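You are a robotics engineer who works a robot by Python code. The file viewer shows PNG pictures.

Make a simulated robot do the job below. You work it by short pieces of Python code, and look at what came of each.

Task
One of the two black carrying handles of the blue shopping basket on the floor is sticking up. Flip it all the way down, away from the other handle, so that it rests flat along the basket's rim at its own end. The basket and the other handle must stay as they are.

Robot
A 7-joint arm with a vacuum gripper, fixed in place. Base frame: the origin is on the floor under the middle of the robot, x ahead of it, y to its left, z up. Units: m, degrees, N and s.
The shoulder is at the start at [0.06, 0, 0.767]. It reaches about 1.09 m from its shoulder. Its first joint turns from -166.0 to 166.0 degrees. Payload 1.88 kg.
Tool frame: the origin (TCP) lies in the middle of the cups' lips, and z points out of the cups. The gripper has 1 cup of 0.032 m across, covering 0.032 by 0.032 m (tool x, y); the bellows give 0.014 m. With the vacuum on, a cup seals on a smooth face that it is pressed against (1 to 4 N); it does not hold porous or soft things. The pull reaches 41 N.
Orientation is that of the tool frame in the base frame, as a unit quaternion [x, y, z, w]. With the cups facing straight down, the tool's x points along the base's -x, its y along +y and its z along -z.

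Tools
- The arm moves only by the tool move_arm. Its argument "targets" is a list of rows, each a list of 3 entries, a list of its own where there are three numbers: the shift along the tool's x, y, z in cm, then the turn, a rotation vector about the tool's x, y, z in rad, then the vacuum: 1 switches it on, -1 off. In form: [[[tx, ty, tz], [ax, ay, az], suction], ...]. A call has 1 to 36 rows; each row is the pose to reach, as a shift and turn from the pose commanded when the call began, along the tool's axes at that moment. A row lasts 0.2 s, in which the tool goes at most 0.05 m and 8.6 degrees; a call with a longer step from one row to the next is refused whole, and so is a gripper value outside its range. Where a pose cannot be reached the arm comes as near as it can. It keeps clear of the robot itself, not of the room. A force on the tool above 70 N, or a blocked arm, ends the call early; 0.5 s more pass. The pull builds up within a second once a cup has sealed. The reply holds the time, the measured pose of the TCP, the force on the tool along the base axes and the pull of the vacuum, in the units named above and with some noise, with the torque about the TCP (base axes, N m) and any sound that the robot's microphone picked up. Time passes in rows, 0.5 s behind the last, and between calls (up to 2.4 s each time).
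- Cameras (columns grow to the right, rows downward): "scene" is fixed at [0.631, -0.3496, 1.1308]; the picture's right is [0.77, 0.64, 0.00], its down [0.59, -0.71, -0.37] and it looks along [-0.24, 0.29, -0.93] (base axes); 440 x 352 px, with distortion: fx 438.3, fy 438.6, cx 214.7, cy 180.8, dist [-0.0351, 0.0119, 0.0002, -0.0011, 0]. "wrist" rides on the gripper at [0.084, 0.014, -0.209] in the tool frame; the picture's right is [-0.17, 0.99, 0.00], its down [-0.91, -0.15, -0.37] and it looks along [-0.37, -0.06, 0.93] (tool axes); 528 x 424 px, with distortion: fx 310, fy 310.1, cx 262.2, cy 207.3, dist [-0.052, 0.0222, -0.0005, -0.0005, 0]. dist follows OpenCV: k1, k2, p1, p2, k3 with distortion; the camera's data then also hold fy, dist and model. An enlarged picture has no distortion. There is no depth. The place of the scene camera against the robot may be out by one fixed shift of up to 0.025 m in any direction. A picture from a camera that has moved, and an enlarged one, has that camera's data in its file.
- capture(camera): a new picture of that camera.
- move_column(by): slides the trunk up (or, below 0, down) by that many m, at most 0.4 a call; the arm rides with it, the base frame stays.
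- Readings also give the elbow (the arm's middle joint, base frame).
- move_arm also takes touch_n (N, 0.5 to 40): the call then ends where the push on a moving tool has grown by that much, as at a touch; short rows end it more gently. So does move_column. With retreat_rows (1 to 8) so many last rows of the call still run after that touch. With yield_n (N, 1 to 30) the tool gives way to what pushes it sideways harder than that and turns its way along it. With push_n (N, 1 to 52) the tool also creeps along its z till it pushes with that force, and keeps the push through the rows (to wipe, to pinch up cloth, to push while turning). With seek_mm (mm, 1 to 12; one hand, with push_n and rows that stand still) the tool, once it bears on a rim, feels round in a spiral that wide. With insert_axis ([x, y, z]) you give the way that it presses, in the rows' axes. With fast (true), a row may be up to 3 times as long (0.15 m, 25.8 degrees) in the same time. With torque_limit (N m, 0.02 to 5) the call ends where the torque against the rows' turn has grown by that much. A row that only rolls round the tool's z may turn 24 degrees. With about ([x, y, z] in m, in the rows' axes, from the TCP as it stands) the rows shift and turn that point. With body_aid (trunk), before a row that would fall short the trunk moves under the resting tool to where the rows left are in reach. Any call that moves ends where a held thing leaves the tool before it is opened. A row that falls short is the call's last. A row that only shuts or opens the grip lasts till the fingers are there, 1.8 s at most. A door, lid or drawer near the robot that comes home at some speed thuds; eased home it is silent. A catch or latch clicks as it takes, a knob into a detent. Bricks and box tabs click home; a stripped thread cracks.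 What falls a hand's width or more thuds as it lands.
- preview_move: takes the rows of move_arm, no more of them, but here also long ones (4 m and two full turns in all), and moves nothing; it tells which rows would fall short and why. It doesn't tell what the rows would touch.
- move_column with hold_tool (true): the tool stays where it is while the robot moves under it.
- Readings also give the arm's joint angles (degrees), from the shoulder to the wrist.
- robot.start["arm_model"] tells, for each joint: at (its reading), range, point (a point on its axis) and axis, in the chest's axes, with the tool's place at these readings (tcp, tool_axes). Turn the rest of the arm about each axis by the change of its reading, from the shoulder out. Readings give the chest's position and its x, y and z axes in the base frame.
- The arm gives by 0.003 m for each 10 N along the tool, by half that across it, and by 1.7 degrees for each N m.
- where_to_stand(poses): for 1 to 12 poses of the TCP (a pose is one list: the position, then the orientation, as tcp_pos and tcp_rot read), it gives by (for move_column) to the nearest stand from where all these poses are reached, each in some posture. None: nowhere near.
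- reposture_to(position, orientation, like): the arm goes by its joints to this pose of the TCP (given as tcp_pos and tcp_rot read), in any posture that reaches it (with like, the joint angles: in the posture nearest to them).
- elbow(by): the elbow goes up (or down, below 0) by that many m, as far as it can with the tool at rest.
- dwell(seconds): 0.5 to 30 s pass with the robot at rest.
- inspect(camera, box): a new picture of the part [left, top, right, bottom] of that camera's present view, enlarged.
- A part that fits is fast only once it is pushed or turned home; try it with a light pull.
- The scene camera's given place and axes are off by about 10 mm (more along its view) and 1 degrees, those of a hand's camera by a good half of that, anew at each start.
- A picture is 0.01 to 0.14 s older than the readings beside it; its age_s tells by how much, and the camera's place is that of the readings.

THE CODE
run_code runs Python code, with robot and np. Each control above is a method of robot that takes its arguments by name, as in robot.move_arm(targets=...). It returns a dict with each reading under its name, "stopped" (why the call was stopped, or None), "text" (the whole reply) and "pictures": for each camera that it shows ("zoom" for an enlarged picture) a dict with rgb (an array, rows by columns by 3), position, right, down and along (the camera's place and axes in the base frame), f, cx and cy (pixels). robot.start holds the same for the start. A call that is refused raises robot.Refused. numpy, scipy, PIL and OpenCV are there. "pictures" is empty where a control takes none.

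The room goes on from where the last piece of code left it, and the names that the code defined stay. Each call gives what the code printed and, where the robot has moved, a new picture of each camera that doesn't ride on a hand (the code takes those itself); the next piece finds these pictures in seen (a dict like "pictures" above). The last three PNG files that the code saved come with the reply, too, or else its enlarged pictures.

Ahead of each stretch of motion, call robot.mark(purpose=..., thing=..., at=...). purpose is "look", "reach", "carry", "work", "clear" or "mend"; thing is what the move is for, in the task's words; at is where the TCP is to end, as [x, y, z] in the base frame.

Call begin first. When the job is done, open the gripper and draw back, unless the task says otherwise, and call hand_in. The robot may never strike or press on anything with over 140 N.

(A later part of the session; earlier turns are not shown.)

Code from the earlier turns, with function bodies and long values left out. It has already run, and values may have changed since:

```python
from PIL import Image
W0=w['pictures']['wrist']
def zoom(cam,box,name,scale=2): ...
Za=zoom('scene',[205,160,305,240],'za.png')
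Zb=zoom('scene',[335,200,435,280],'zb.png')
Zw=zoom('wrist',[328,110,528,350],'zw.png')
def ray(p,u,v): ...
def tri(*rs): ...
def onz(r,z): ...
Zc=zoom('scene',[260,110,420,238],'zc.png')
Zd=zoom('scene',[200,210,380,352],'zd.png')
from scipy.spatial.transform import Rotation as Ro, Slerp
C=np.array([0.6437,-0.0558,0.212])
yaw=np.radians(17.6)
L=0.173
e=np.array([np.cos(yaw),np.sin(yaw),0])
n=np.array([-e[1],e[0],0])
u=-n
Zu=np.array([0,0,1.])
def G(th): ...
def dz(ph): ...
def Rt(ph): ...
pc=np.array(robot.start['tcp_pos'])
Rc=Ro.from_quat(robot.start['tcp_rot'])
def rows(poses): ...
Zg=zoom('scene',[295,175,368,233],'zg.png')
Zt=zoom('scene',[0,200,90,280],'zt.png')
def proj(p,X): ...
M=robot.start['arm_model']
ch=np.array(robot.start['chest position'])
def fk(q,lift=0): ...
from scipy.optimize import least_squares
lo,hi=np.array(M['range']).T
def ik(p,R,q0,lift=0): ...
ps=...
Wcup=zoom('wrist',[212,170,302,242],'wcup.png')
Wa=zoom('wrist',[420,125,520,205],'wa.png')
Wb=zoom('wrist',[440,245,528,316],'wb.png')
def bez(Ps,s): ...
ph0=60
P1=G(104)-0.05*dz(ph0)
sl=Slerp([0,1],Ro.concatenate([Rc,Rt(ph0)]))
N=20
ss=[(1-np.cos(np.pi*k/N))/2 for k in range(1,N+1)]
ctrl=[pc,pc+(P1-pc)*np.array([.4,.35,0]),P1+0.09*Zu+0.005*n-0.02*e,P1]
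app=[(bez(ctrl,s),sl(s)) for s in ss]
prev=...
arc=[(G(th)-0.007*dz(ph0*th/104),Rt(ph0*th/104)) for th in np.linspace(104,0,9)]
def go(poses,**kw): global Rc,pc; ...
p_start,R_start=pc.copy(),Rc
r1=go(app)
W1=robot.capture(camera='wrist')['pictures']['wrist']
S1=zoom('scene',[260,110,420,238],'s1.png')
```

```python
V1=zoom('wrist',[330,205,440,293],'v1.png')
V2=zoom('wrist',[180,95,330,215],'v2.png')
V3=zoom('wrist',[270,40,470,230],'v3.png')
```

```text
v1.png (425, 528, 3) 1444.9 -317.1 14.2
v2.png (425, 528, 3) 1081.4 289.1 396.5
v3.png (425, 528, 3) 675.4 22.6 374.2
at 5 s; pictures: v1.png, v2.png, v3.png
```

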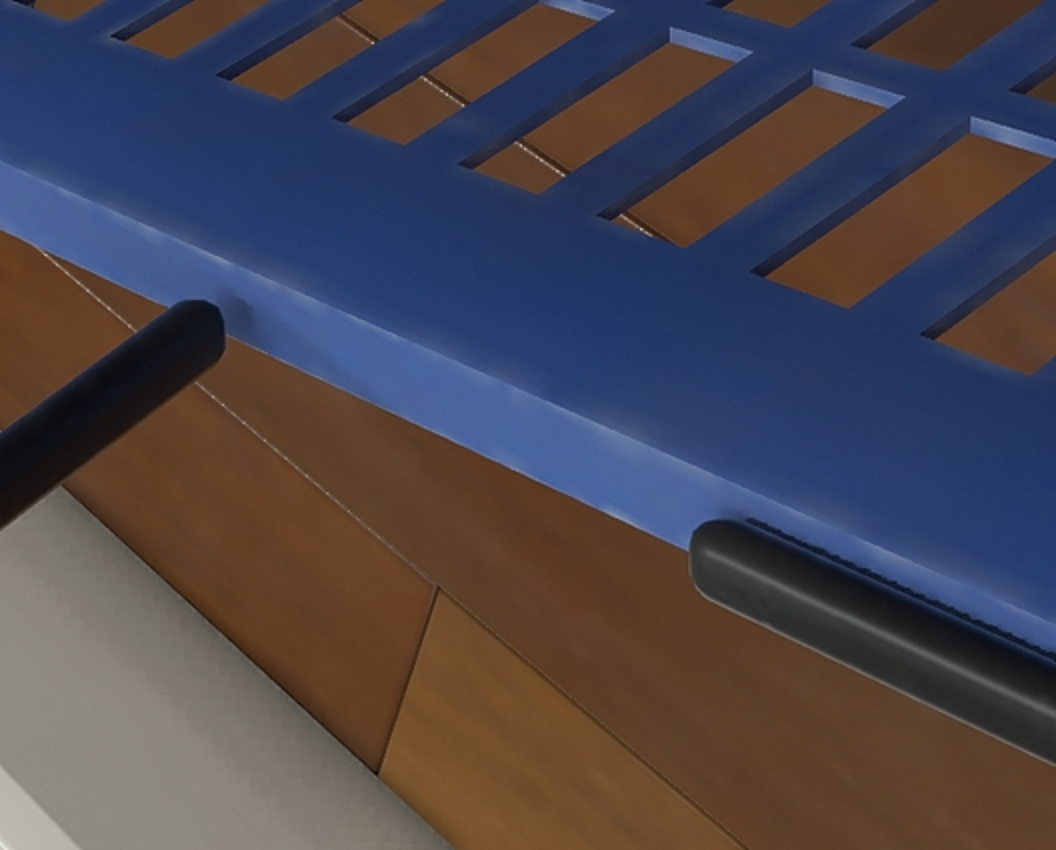

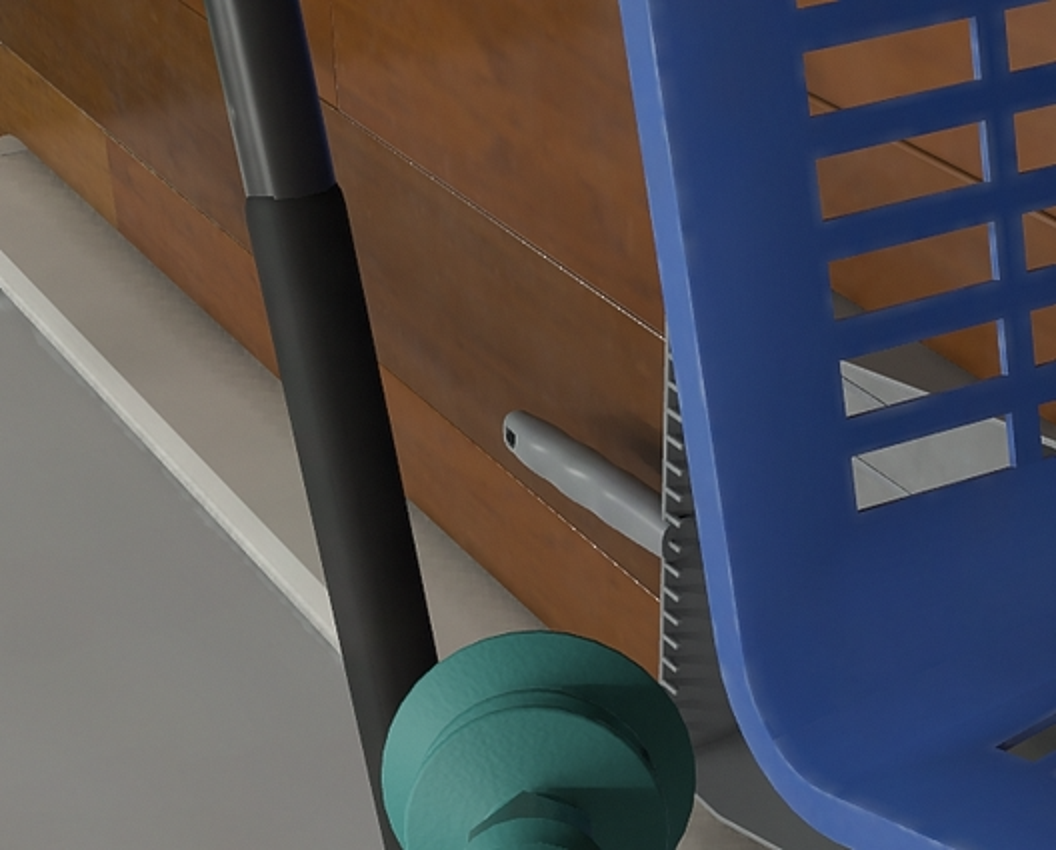

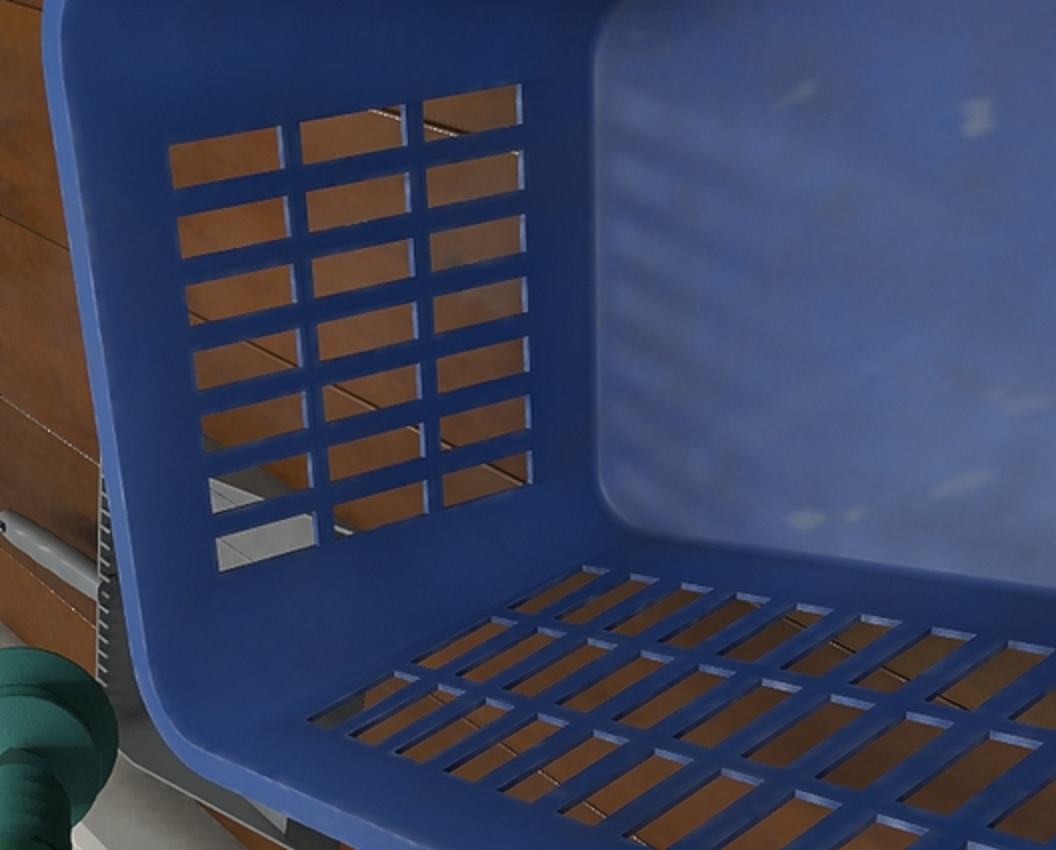

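```python
def projc(p,X,c):
    Rm=np.c_[p['right'],p['down'],p['along']]
    d=Ro.from_rotvec(c[3:]).apply(Rm.T@(np.array(X)-p['position'])-c[:3])
    sc=p.get('scale',1)
    return np.array([(p['cx']+p['f']*d[0]/d[2]+.5)*sc-.5,(p['cy']+p['f']*d[1]/d[2]+.5)*sc-.5]),d[2]
def model(x):
    Cc=x[:3];yw,W,dB,Lh,th,gh=x[3:9]
    e=np.array([np.cos(yw),np.sin(yw),0]);n=np.array([-e[1],e[0],0])
    g=Cc+Lh*(-np.cos(th)*n+np.sin(th)*Zu)
    return dict(A1=Cc-W/2*e,A2=Cc+W/2*e,B1=Cc-W/2*e+dB*n,B2=Cc+W/2*e+dB*n,F1=Cc+(dB+Lh)*n-gh*e,F2=Cc+(dB+Lh)*n+gh*e,
      G1=g-gh*e,G2=g+gh*e,Gm=g+x[30]*e,T0=p_start,T1=np.array(r1['tcp_pos']),S=x[21:24],K1=x[24:27],K2=x[27:30])
obs=[('A1',Za,'s',315,525),('A2',Zb,'s',359,631),('B1',Za,'s',437,227),('B2',Zb,'s',442,305),('F1',Zc,'s',331,157),('F2',Zc,'s',553,232),
('G1',Zg,'s',127,236),('G2',Zg,'s',770,471),('T0',Zt,'s',435,518),('T1',S1,'s',476,381),('S',Zd,'s',357,231),('K1',Zd,'s',724,575),('K2',Zd,'s',591,580),
('A1',Wa,'w',170,545),('B1',Wa,'w',650,321),('A2',Wb,'w',368,593),('B2',Wb,'w',835,410),('T0',Wcup,'w',524,412),('K1',Zw,'w',600,660),('K2',Zw,'w',506,509),
('A2',V1,'w',193,333),('B2',V1,'w',727,558),('G1',V2,'w',294,197),('Gm',V2,'w',381,600),('T1',V2,'w',539,776),('S',V3,'w',977,117),('K1',V3,'w',305,720),('K2',V3,'w',584,565)]
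def res(x,show=False):
    m=model(x);r=[]
    for k,p,c,uu,vv in obs:
        q,dep=projc(p,m[k],x[9:15] if c=='s' else x[15:21])
        er=(q-[uu,vv])/(p['f']*p['scale'])*dep*1000
        if show:print(k,c,np.round(er,1))
        r+=list(er/1.0)
    r+=list(x[9:12]/0.015)+list(x[12:15]/0.017)+list(x[15:18]/0.006)+list(x[18:21]/0.01)
    return np.array(r)
x0=np.r_[C,yaw,0.303,0.087,L,np.radians(104),0.05,np.zeros(12),onz(ray(Zd,357,231),0),onz(ray(Zd,724,575),0.15),onz(ray(Zd,591,580),0.04),0]
sol=least_squares(res,x0,x_scale=0.01);x=sol.x;res(x,True)
sd=np.sqrt(np.diag(np.linalg.inv(sol.jac.T@sol.jac)))
print(x[:9],np.degrees(x[[3,7]]));print(sd[:9]);print(x[9:15],x[15:21],x[21:])
```

```text
A1 s [0.4 0.2]
A2 s [-0.2  0.1]
B1 s [ 0.2 -0.3]
B2 s [0.4 0.5]
F1 s [-0.4 -0.9]
F2 s [-0.3  0.4]
G1 s [ 0.5 -0.1]
G2 s [-0.6  0.1]
T0 s [0.1 0.2]
T1 s [-0.1 -0.1]
S s [0.6 0.2]
K1 s [-0.4  0. ]
K2 s [-0.1 -0.2]
A1 w [-0.8 -0.4]
B1 w [0.5 0.8]
A2 w [-0.3 -0.6]
B2 w [0.8 0.6]
T0 w [ 0.3 -0.2]
K1 w [-0.1 -0.5]
K2 w [-0.2 -0.1]
A2 w [ 1.5 -0.4]
B2 w [-1.3  0.5]
G1 w [ 0.  -0.5]
Gm w [ 0.1 -0. ]
T1 w [0.1 0.2]
S w [-0.1 -0.6]
K1 w [-0.3  0.9]
K2 w [-0.   0.3]
[ 0.6345 -0.0583  0.2366  0.3006  0.287   0.0828  0.1653  1.7728  0.0471] [ 17.2218 101.5743]
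[0.0011 0.001  0.0009 0.004  0.0009 0.0007 0.0009 0.008  0.0005]
[-0.0055  0.0128  0.0275 -0.0196 -0.0078  0.0004] [ 0.0033  0.002   0.0005  0.0024 -0.0057 -0.0056] [ 0.5874 -0.0562  0.0025  0.7937 -0.1268  0.1914  0.7744 -0.1299  0.0358
  0.0024]
at 5 s; pictures: none, as the robot has not moved
```

```python
C=x[:3].copy();yaw=x[3];L=x[6];th0=np.degrees(x[7])
e=np.array([np.cos(yaw),np.sin(yaw),0]);n=np.array([-e[1],e[0],0]);u=-n
def pose(th,off=0.0055):
    ph=ph0*max(th,0)/th0
    return G(th)-off*dz(ph),Rt(ph)
pA=pose(th0)[0];tan=dz(th0)
ctrl=[pc,pc+0.015*u,pA-0.015*tan,pA]
seg=[(bez(ctrl,s),Rt(ph0)) for s in np.linspace(0,1,9)[1:]]+[pose(t) for t in np.linspace(th0,82,12)[1:]]
robot.mark(purpose='work',thing='the raised black handle of the basket',at=seg[-1][0].tolist())
r2=go(seg,touch_n=3.5)
print(seg[-1][0])
W2=robot.capture(camera='wrist')['pictures']['wrist']
Image.fromarray(W2['rgb']).resize((1056,848),Image.BICUBIC).save('w2.png');W2['scale']=2
S2=zoom('scene',[235,150,425,300],'s2.png')
```

```text
t: 9.7
tcp_pos: [0.6415, -0.0765, 0.4037]
tcp_rot: [-0.136, 0.901, -0.408, 0.062]
wrist_force: [0.6, 0.2, 0.0]
wrist_torque: [0.02, -0.04, -0.01]
pull: 0.1
joint angles: [-15.5, 36.2, 42.2, 73.8, -85.9, 62.5, 37.9]
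elbow: [0.3703, 0.0858, 0.9295]
joints allow a turn about the tool's z of: [150.0, -210.0]
trunk travel left (down, up): [-0.21, 0.38]
chest position: [0.0004, 0.0004, 0.7661]
chest axes: [[1.0, 0.0, -0.0008], [0.0, 1.0, -0.0005], [0.0008, 0.0005, 1.0]]
[ 0.6401 -0.0764  0.4038]
s2.png (351, 440, 3) 1002.5 -46.6 73.1
at 10 s; pictures: scene, w2.png, s2.png
```

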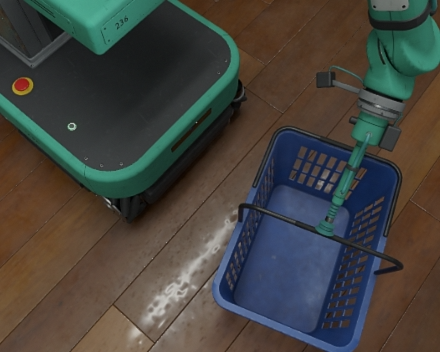

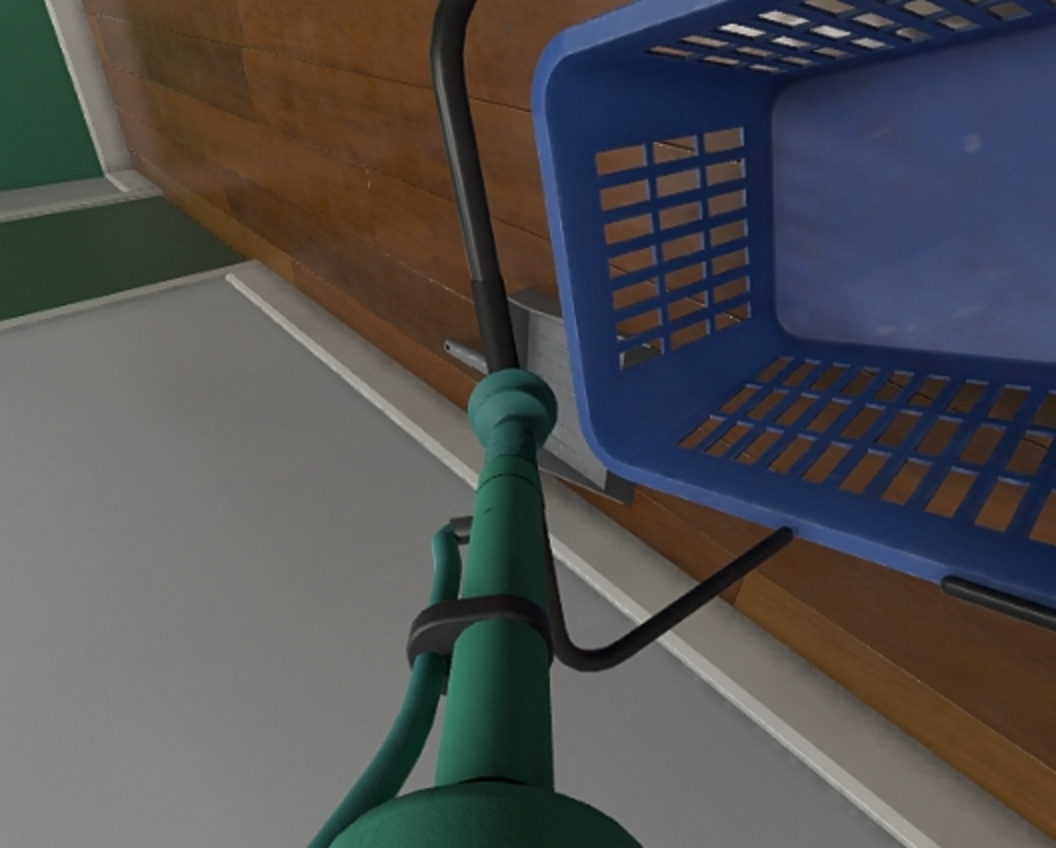

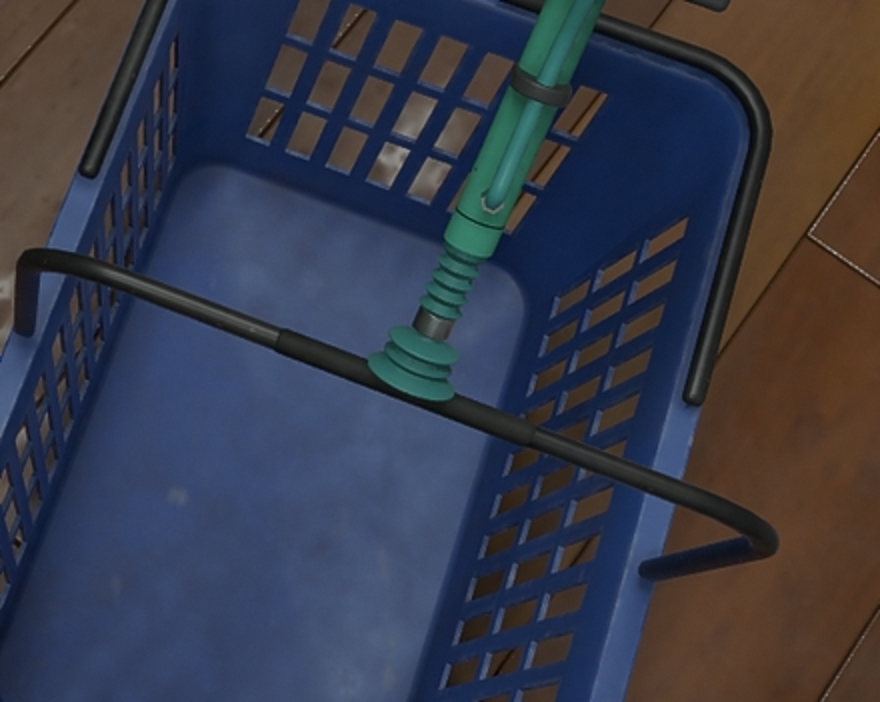

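```python
N=18
ths=[82+(5-82)*(1-np.cos(np.pi*(0.06+0.88*k/N))-(1-np.cos(np.pi*0.06)))/(2*np.cos(np.pi*0.06)) for k in range(1,N+1)]
robot.mark(purpose='work',thing='the raised black handle of the basket',at=pose(0)[0].tolist())
r3=go([pose(t) for t in ths])
err=np.linalg.norm(np.array(r3['tcp_pos'])-pose(5)[0]);print('err',err)
if r3['stopped'] is None and err<0.005 and np.linalg.norm(r3['wrist_force'])<3:
    r4=go([pose(t) for t in np.linspace(5,-4,13)[1:]],touch_n=3)
W3=robot.capture(camera='wrist')['pictures']['wrist']
Image.fromarray(W3['rgb']).resize((1056,848),Image.BICUBIC).save('w3.png');W3['scale']=2
S3=zoom('scene',[200,210,380,352],'s3.png')
```

```text
t: 14.3
tcp_pos: [0.6838, -0.2166, 0.2591]
tcp_rot: [-0.15, 0.988, -0.025, 0.003]
wrist_force: [-0.6, 0.7, -0.3]
wrist_torque: [0.02, -0.01, 0.02]
pull: 0.0
joint angles: [18.1, 64.8, 17.7, 58.8, -15.1, 43.2, -43.4]
elbow: [0.4239, -0.119, 0.8369]
joints allow a turn about the tool's z of: [210.0, -130.0]
trunk travel left (down, up): [-0.21, 0.38]
chest position: [0.0003, -0.0006, 0.7674]
chest axes: [[1.0, 0.0, -0.0011], [0.0, 1.0, 0.0001], [0.0011, -0.0001, 1.0]]
err 0.00302392014475554
t: 17.1
tcp_pos: [0.6854, -0.2151, 0.2326]
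tcp_rot: [-0.15, 0.989, -0.001, 0.001]
wrist_force: [-0.7, -0.3, 2.0]
wrist_torque: [-0.03, -0.04, -0.01]
pull: 0.0
joint angles: [19.0, 69.6, 16.2, 54.8, -11.9, 45.6, -48.1]
elbow: [0.4241, -0.129, 0.8106]
joints allow a turn about the tool's z of: [220.0, -120.0]
trunk travel left (down, up): [-0.21, 0.38]
chest position: [0.0002, -0.0006, 0.7674]
chest axes: [[1.0, 0.0, -0.001], [0.0, 1.0, 0.0001], [0.001, -0.0001, 1.0]]
s3.png (351, 440, 3) 1060.8 35.4 -69.2
at 17 s; pictures: scene, w3.png, s3.png
```

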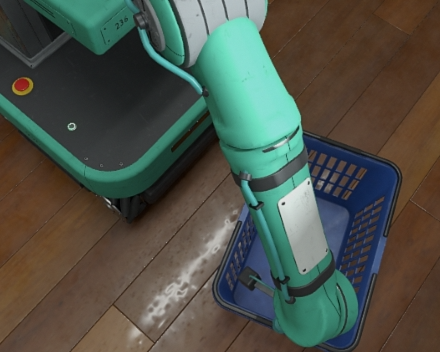

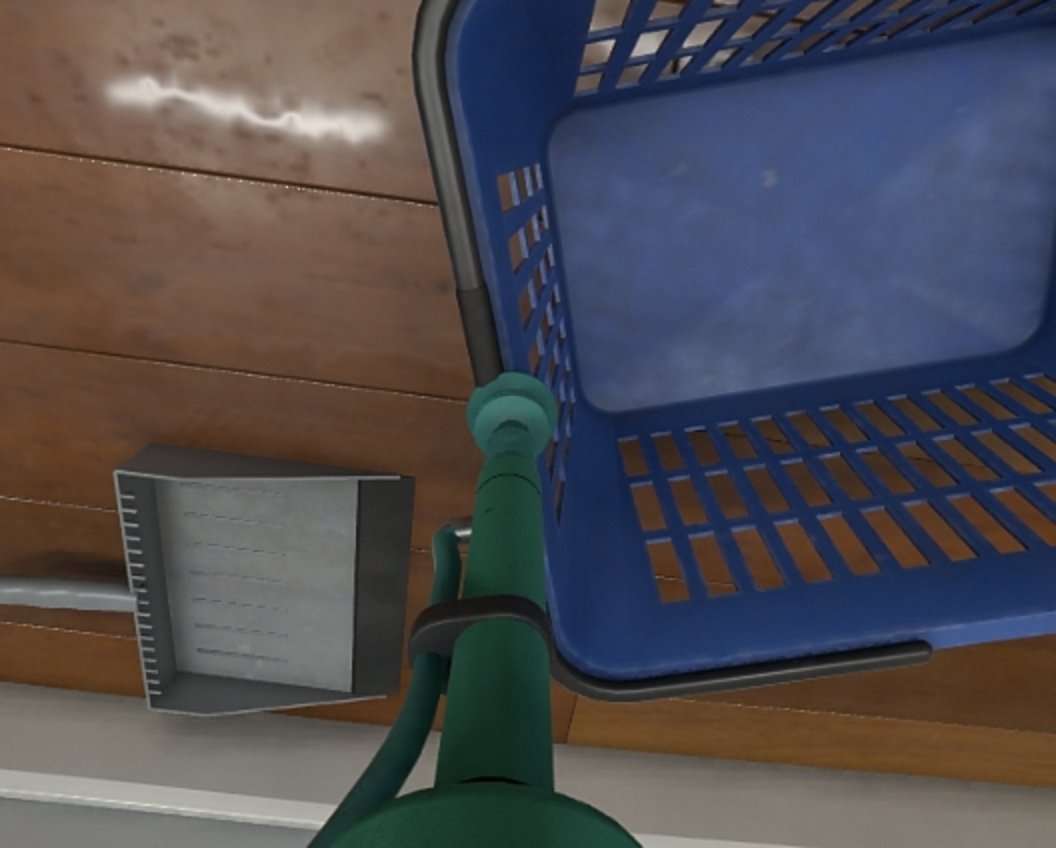

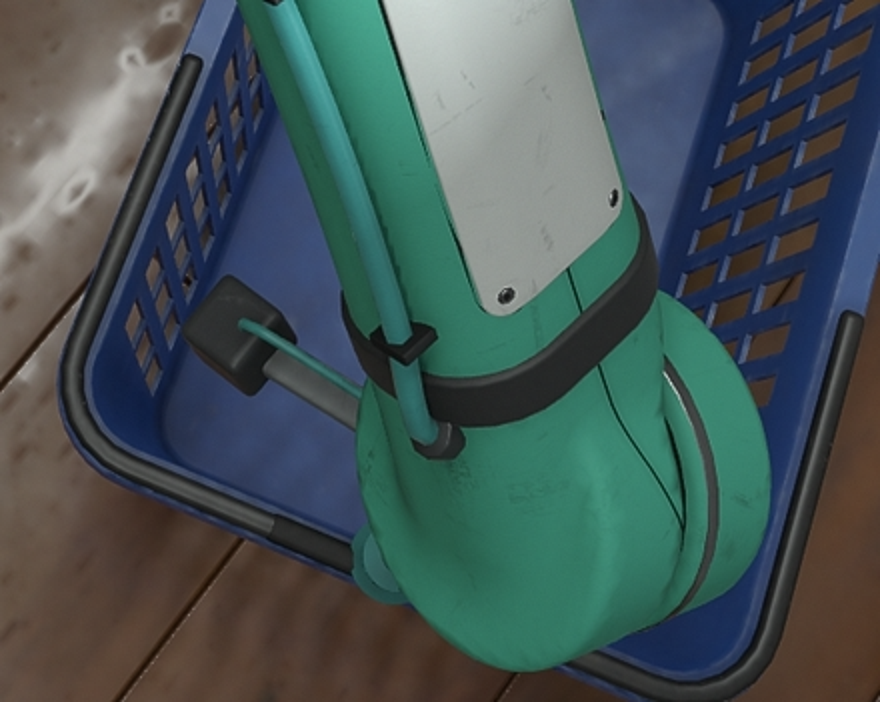

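```python
V4=zoom('wrist',[270,270,490,390],'v4.png')
V5=zoom('wrist',[212,170,302,242],'v5.png')
for t in (3,0,-2):
    xx=x.copy();xx[7]=np.radians(t);print(t,projc(S3,model(xx)['G1'],x[9:15])[0])
```

```text
v4.png (425, 528, 3) 720.0 -18.2 -79.5
v5.png (425, 528, 3) 1815.1 294.5 220.1
3 [280.187  511.5741]
0 [277.8254 514.5286]
-2 [276.4947 515.8526]
at 17 s; pictures: v4.png, v5.png
```

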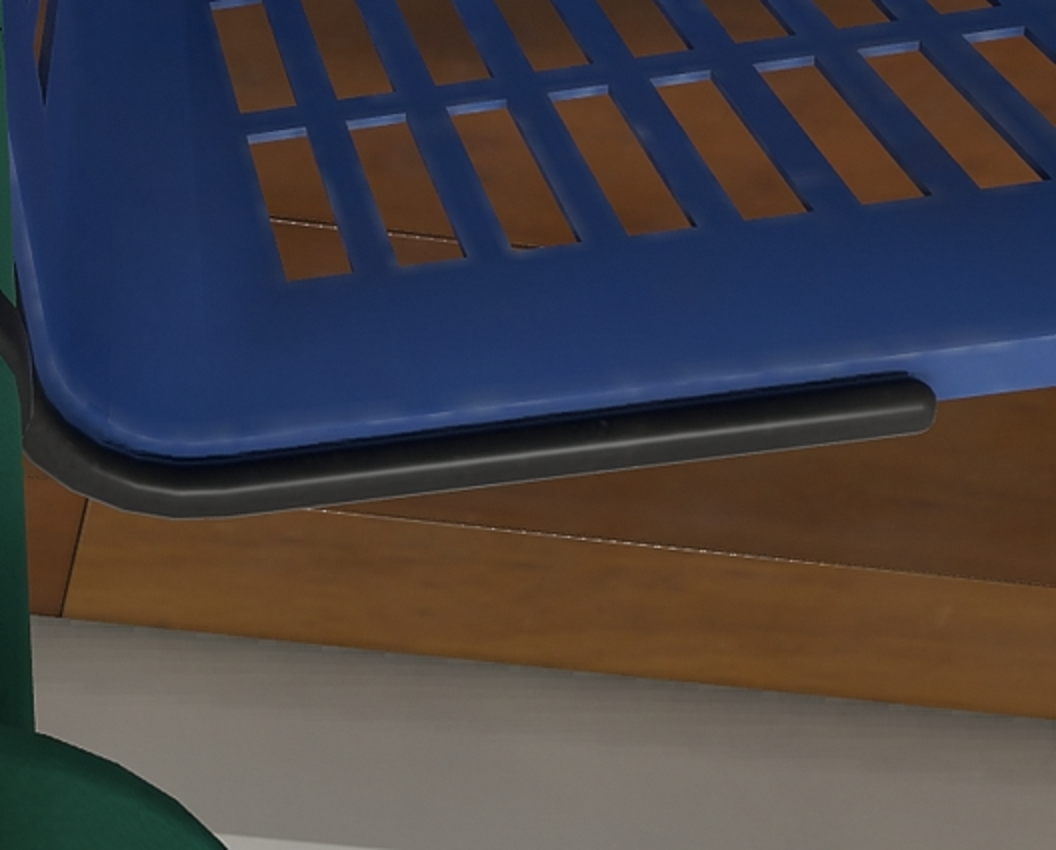

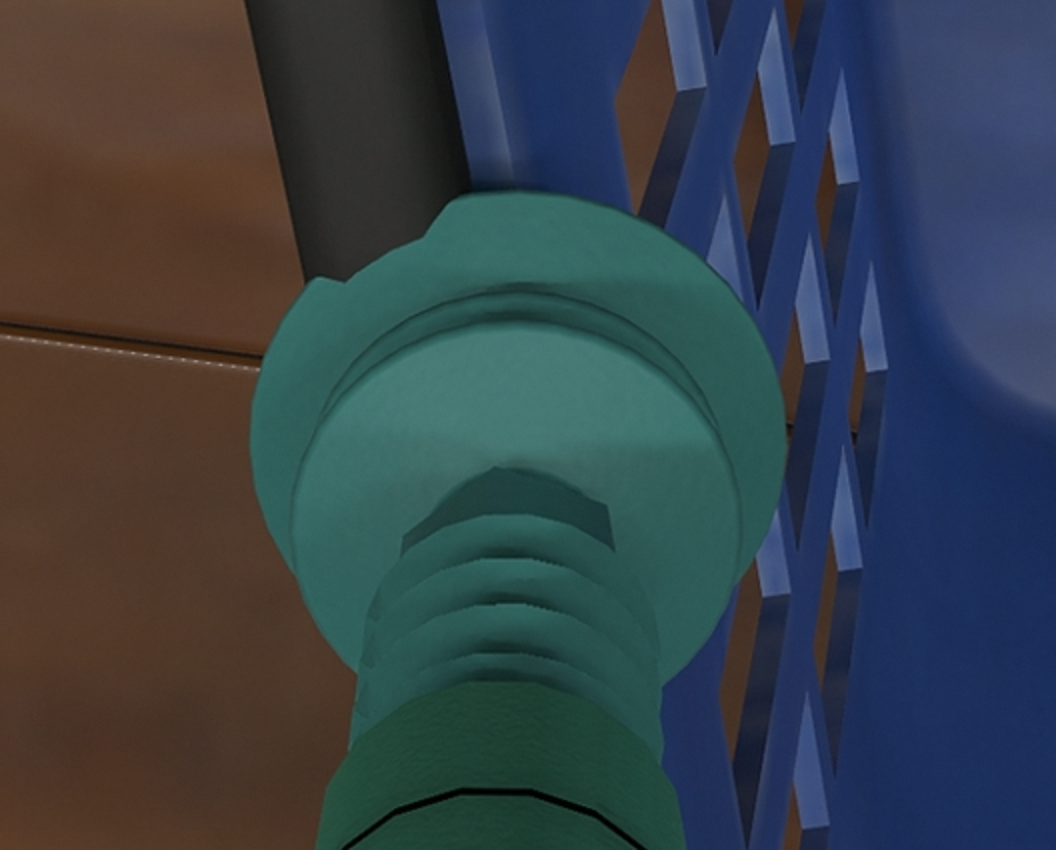

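```python
Pe=pc+np.array([-0.10,-0.08,0.19])
ctrl=[pc,pc+0.12*Zu,Pe];N=10
seg=[(bez(ctrl,(1-np.cos(np.pi*k/N))/2),Rc) for k in range(1,N+1)]
robot.mark(purpose='clear',thing='the lowered black handle of the basket',at=Pe.tolist())
r5=go(seg)
W4=robot.capture(camera='wrist')['pictures']['wrist']
Image.fromarray(W4['rgb']).resize((1056,848),Image.BICUBIC).save('w4.png')
S4=zoom('scene',[190,110,430,352],'s4.png')
S5=zoom('scene',[260,110,420,238],'s5.png')
```

```text
t: 19.6
tcp_pos: [0.5851, -0.2964, 0.4209]
tcp_rot: [-0.15, 0.989, -0.001, 0.001]
wrist_force: [1.1, 0.1, -0.6]
wrist_torque: [0.0, 0.0, 0.0]
pull: 0.1
joint angles: [29.4, 39.4, 19.9, 78.9, -12.6, 48.4, -59.4]
elbow: [0.3351, -0.1555, 0.9867]
joints allow a turn about the tool's z of: [230.0, -110.0]
trunk travel left (down, up): [-0.21, 0.38]
chest position: [0.0001, -0.0007, 0.7674]
chest axes: [[1.0, 0.0, -0.0008], [0.0, 1.0, 0.0003], [0.0008, -0.0003, 1.0]]
s4.png (351, 440, 3) 628.0 108.1 102.3
s5.png (351, 440, 3) 1190.5 -123.2 193.9
at 20 s; pictures: scene, w4.png, s4.png, s5.png
```

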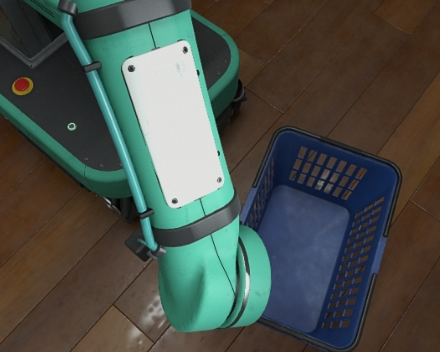

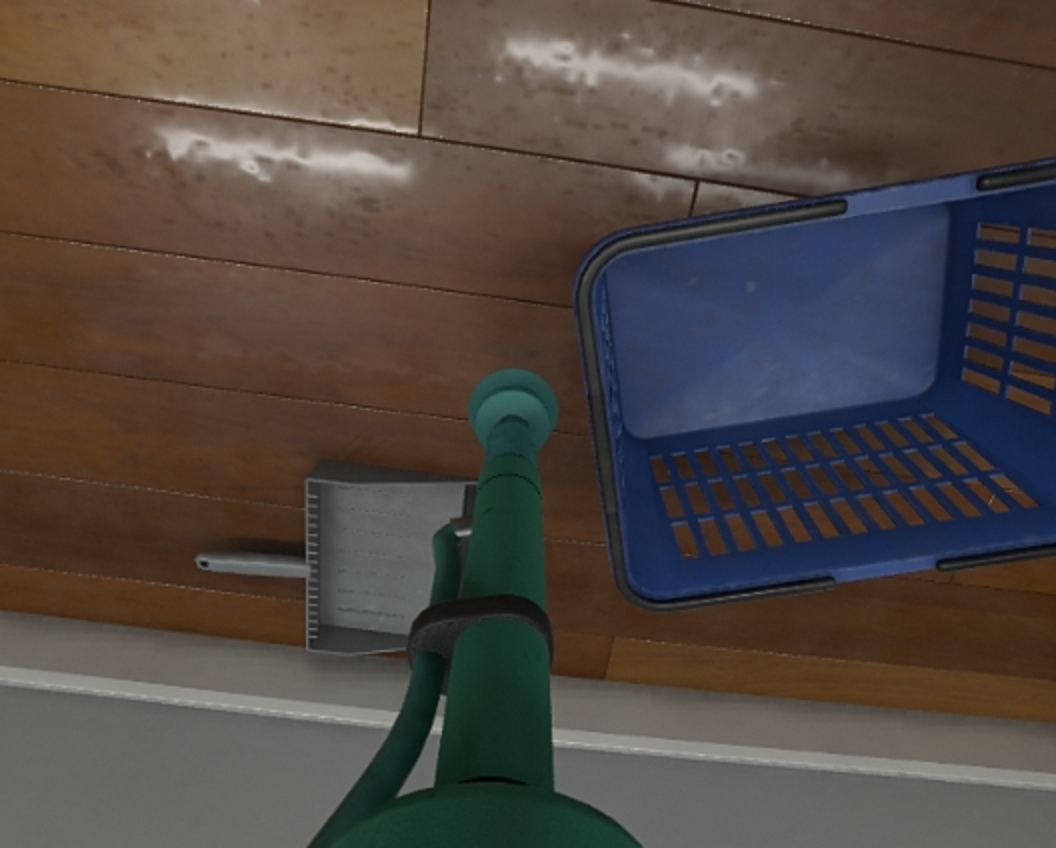

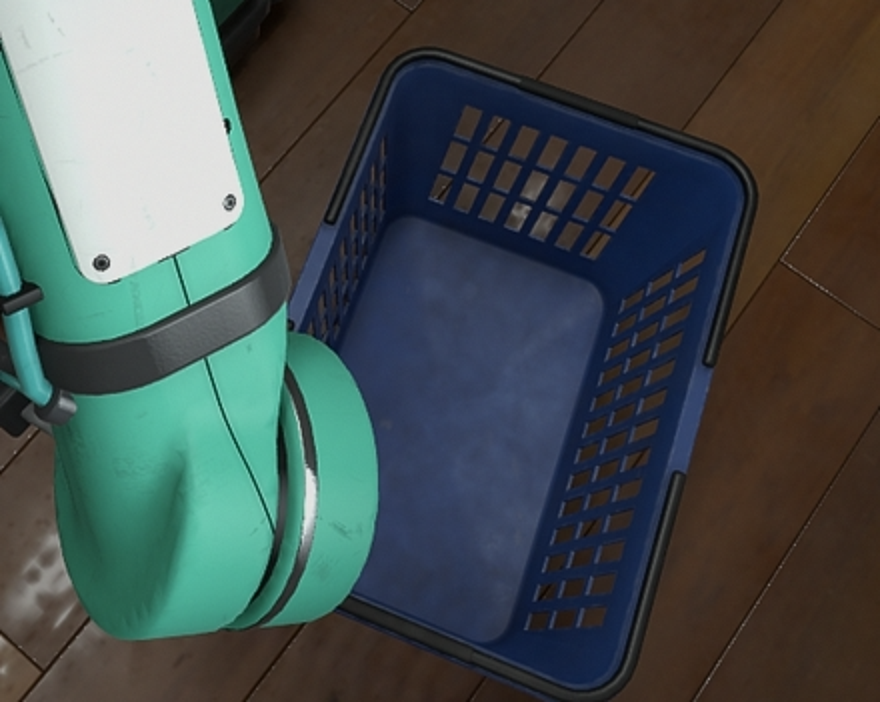

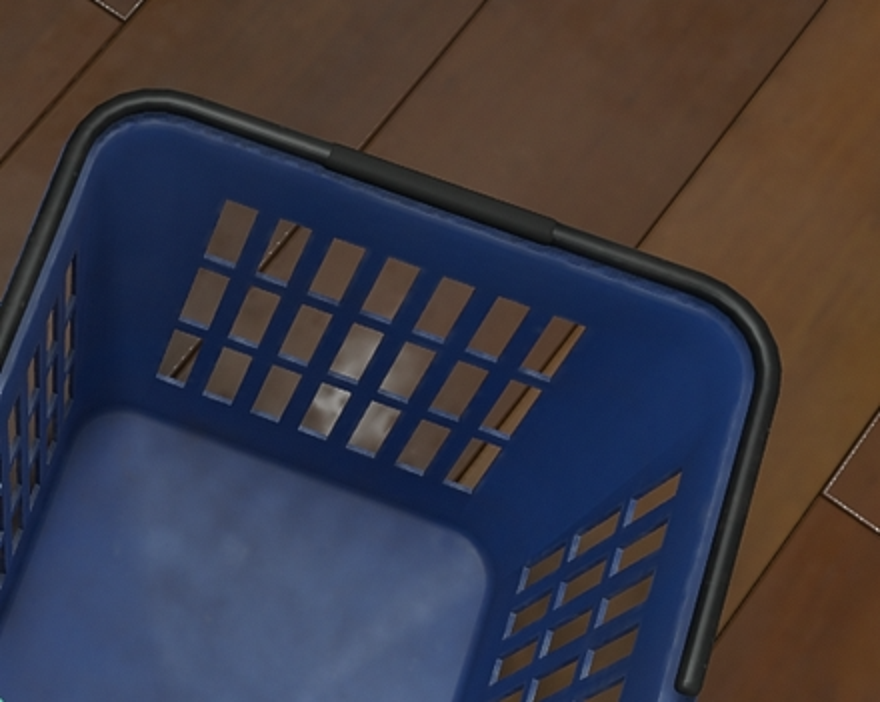

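Request:
hand_in()

```text
Handed in.
```

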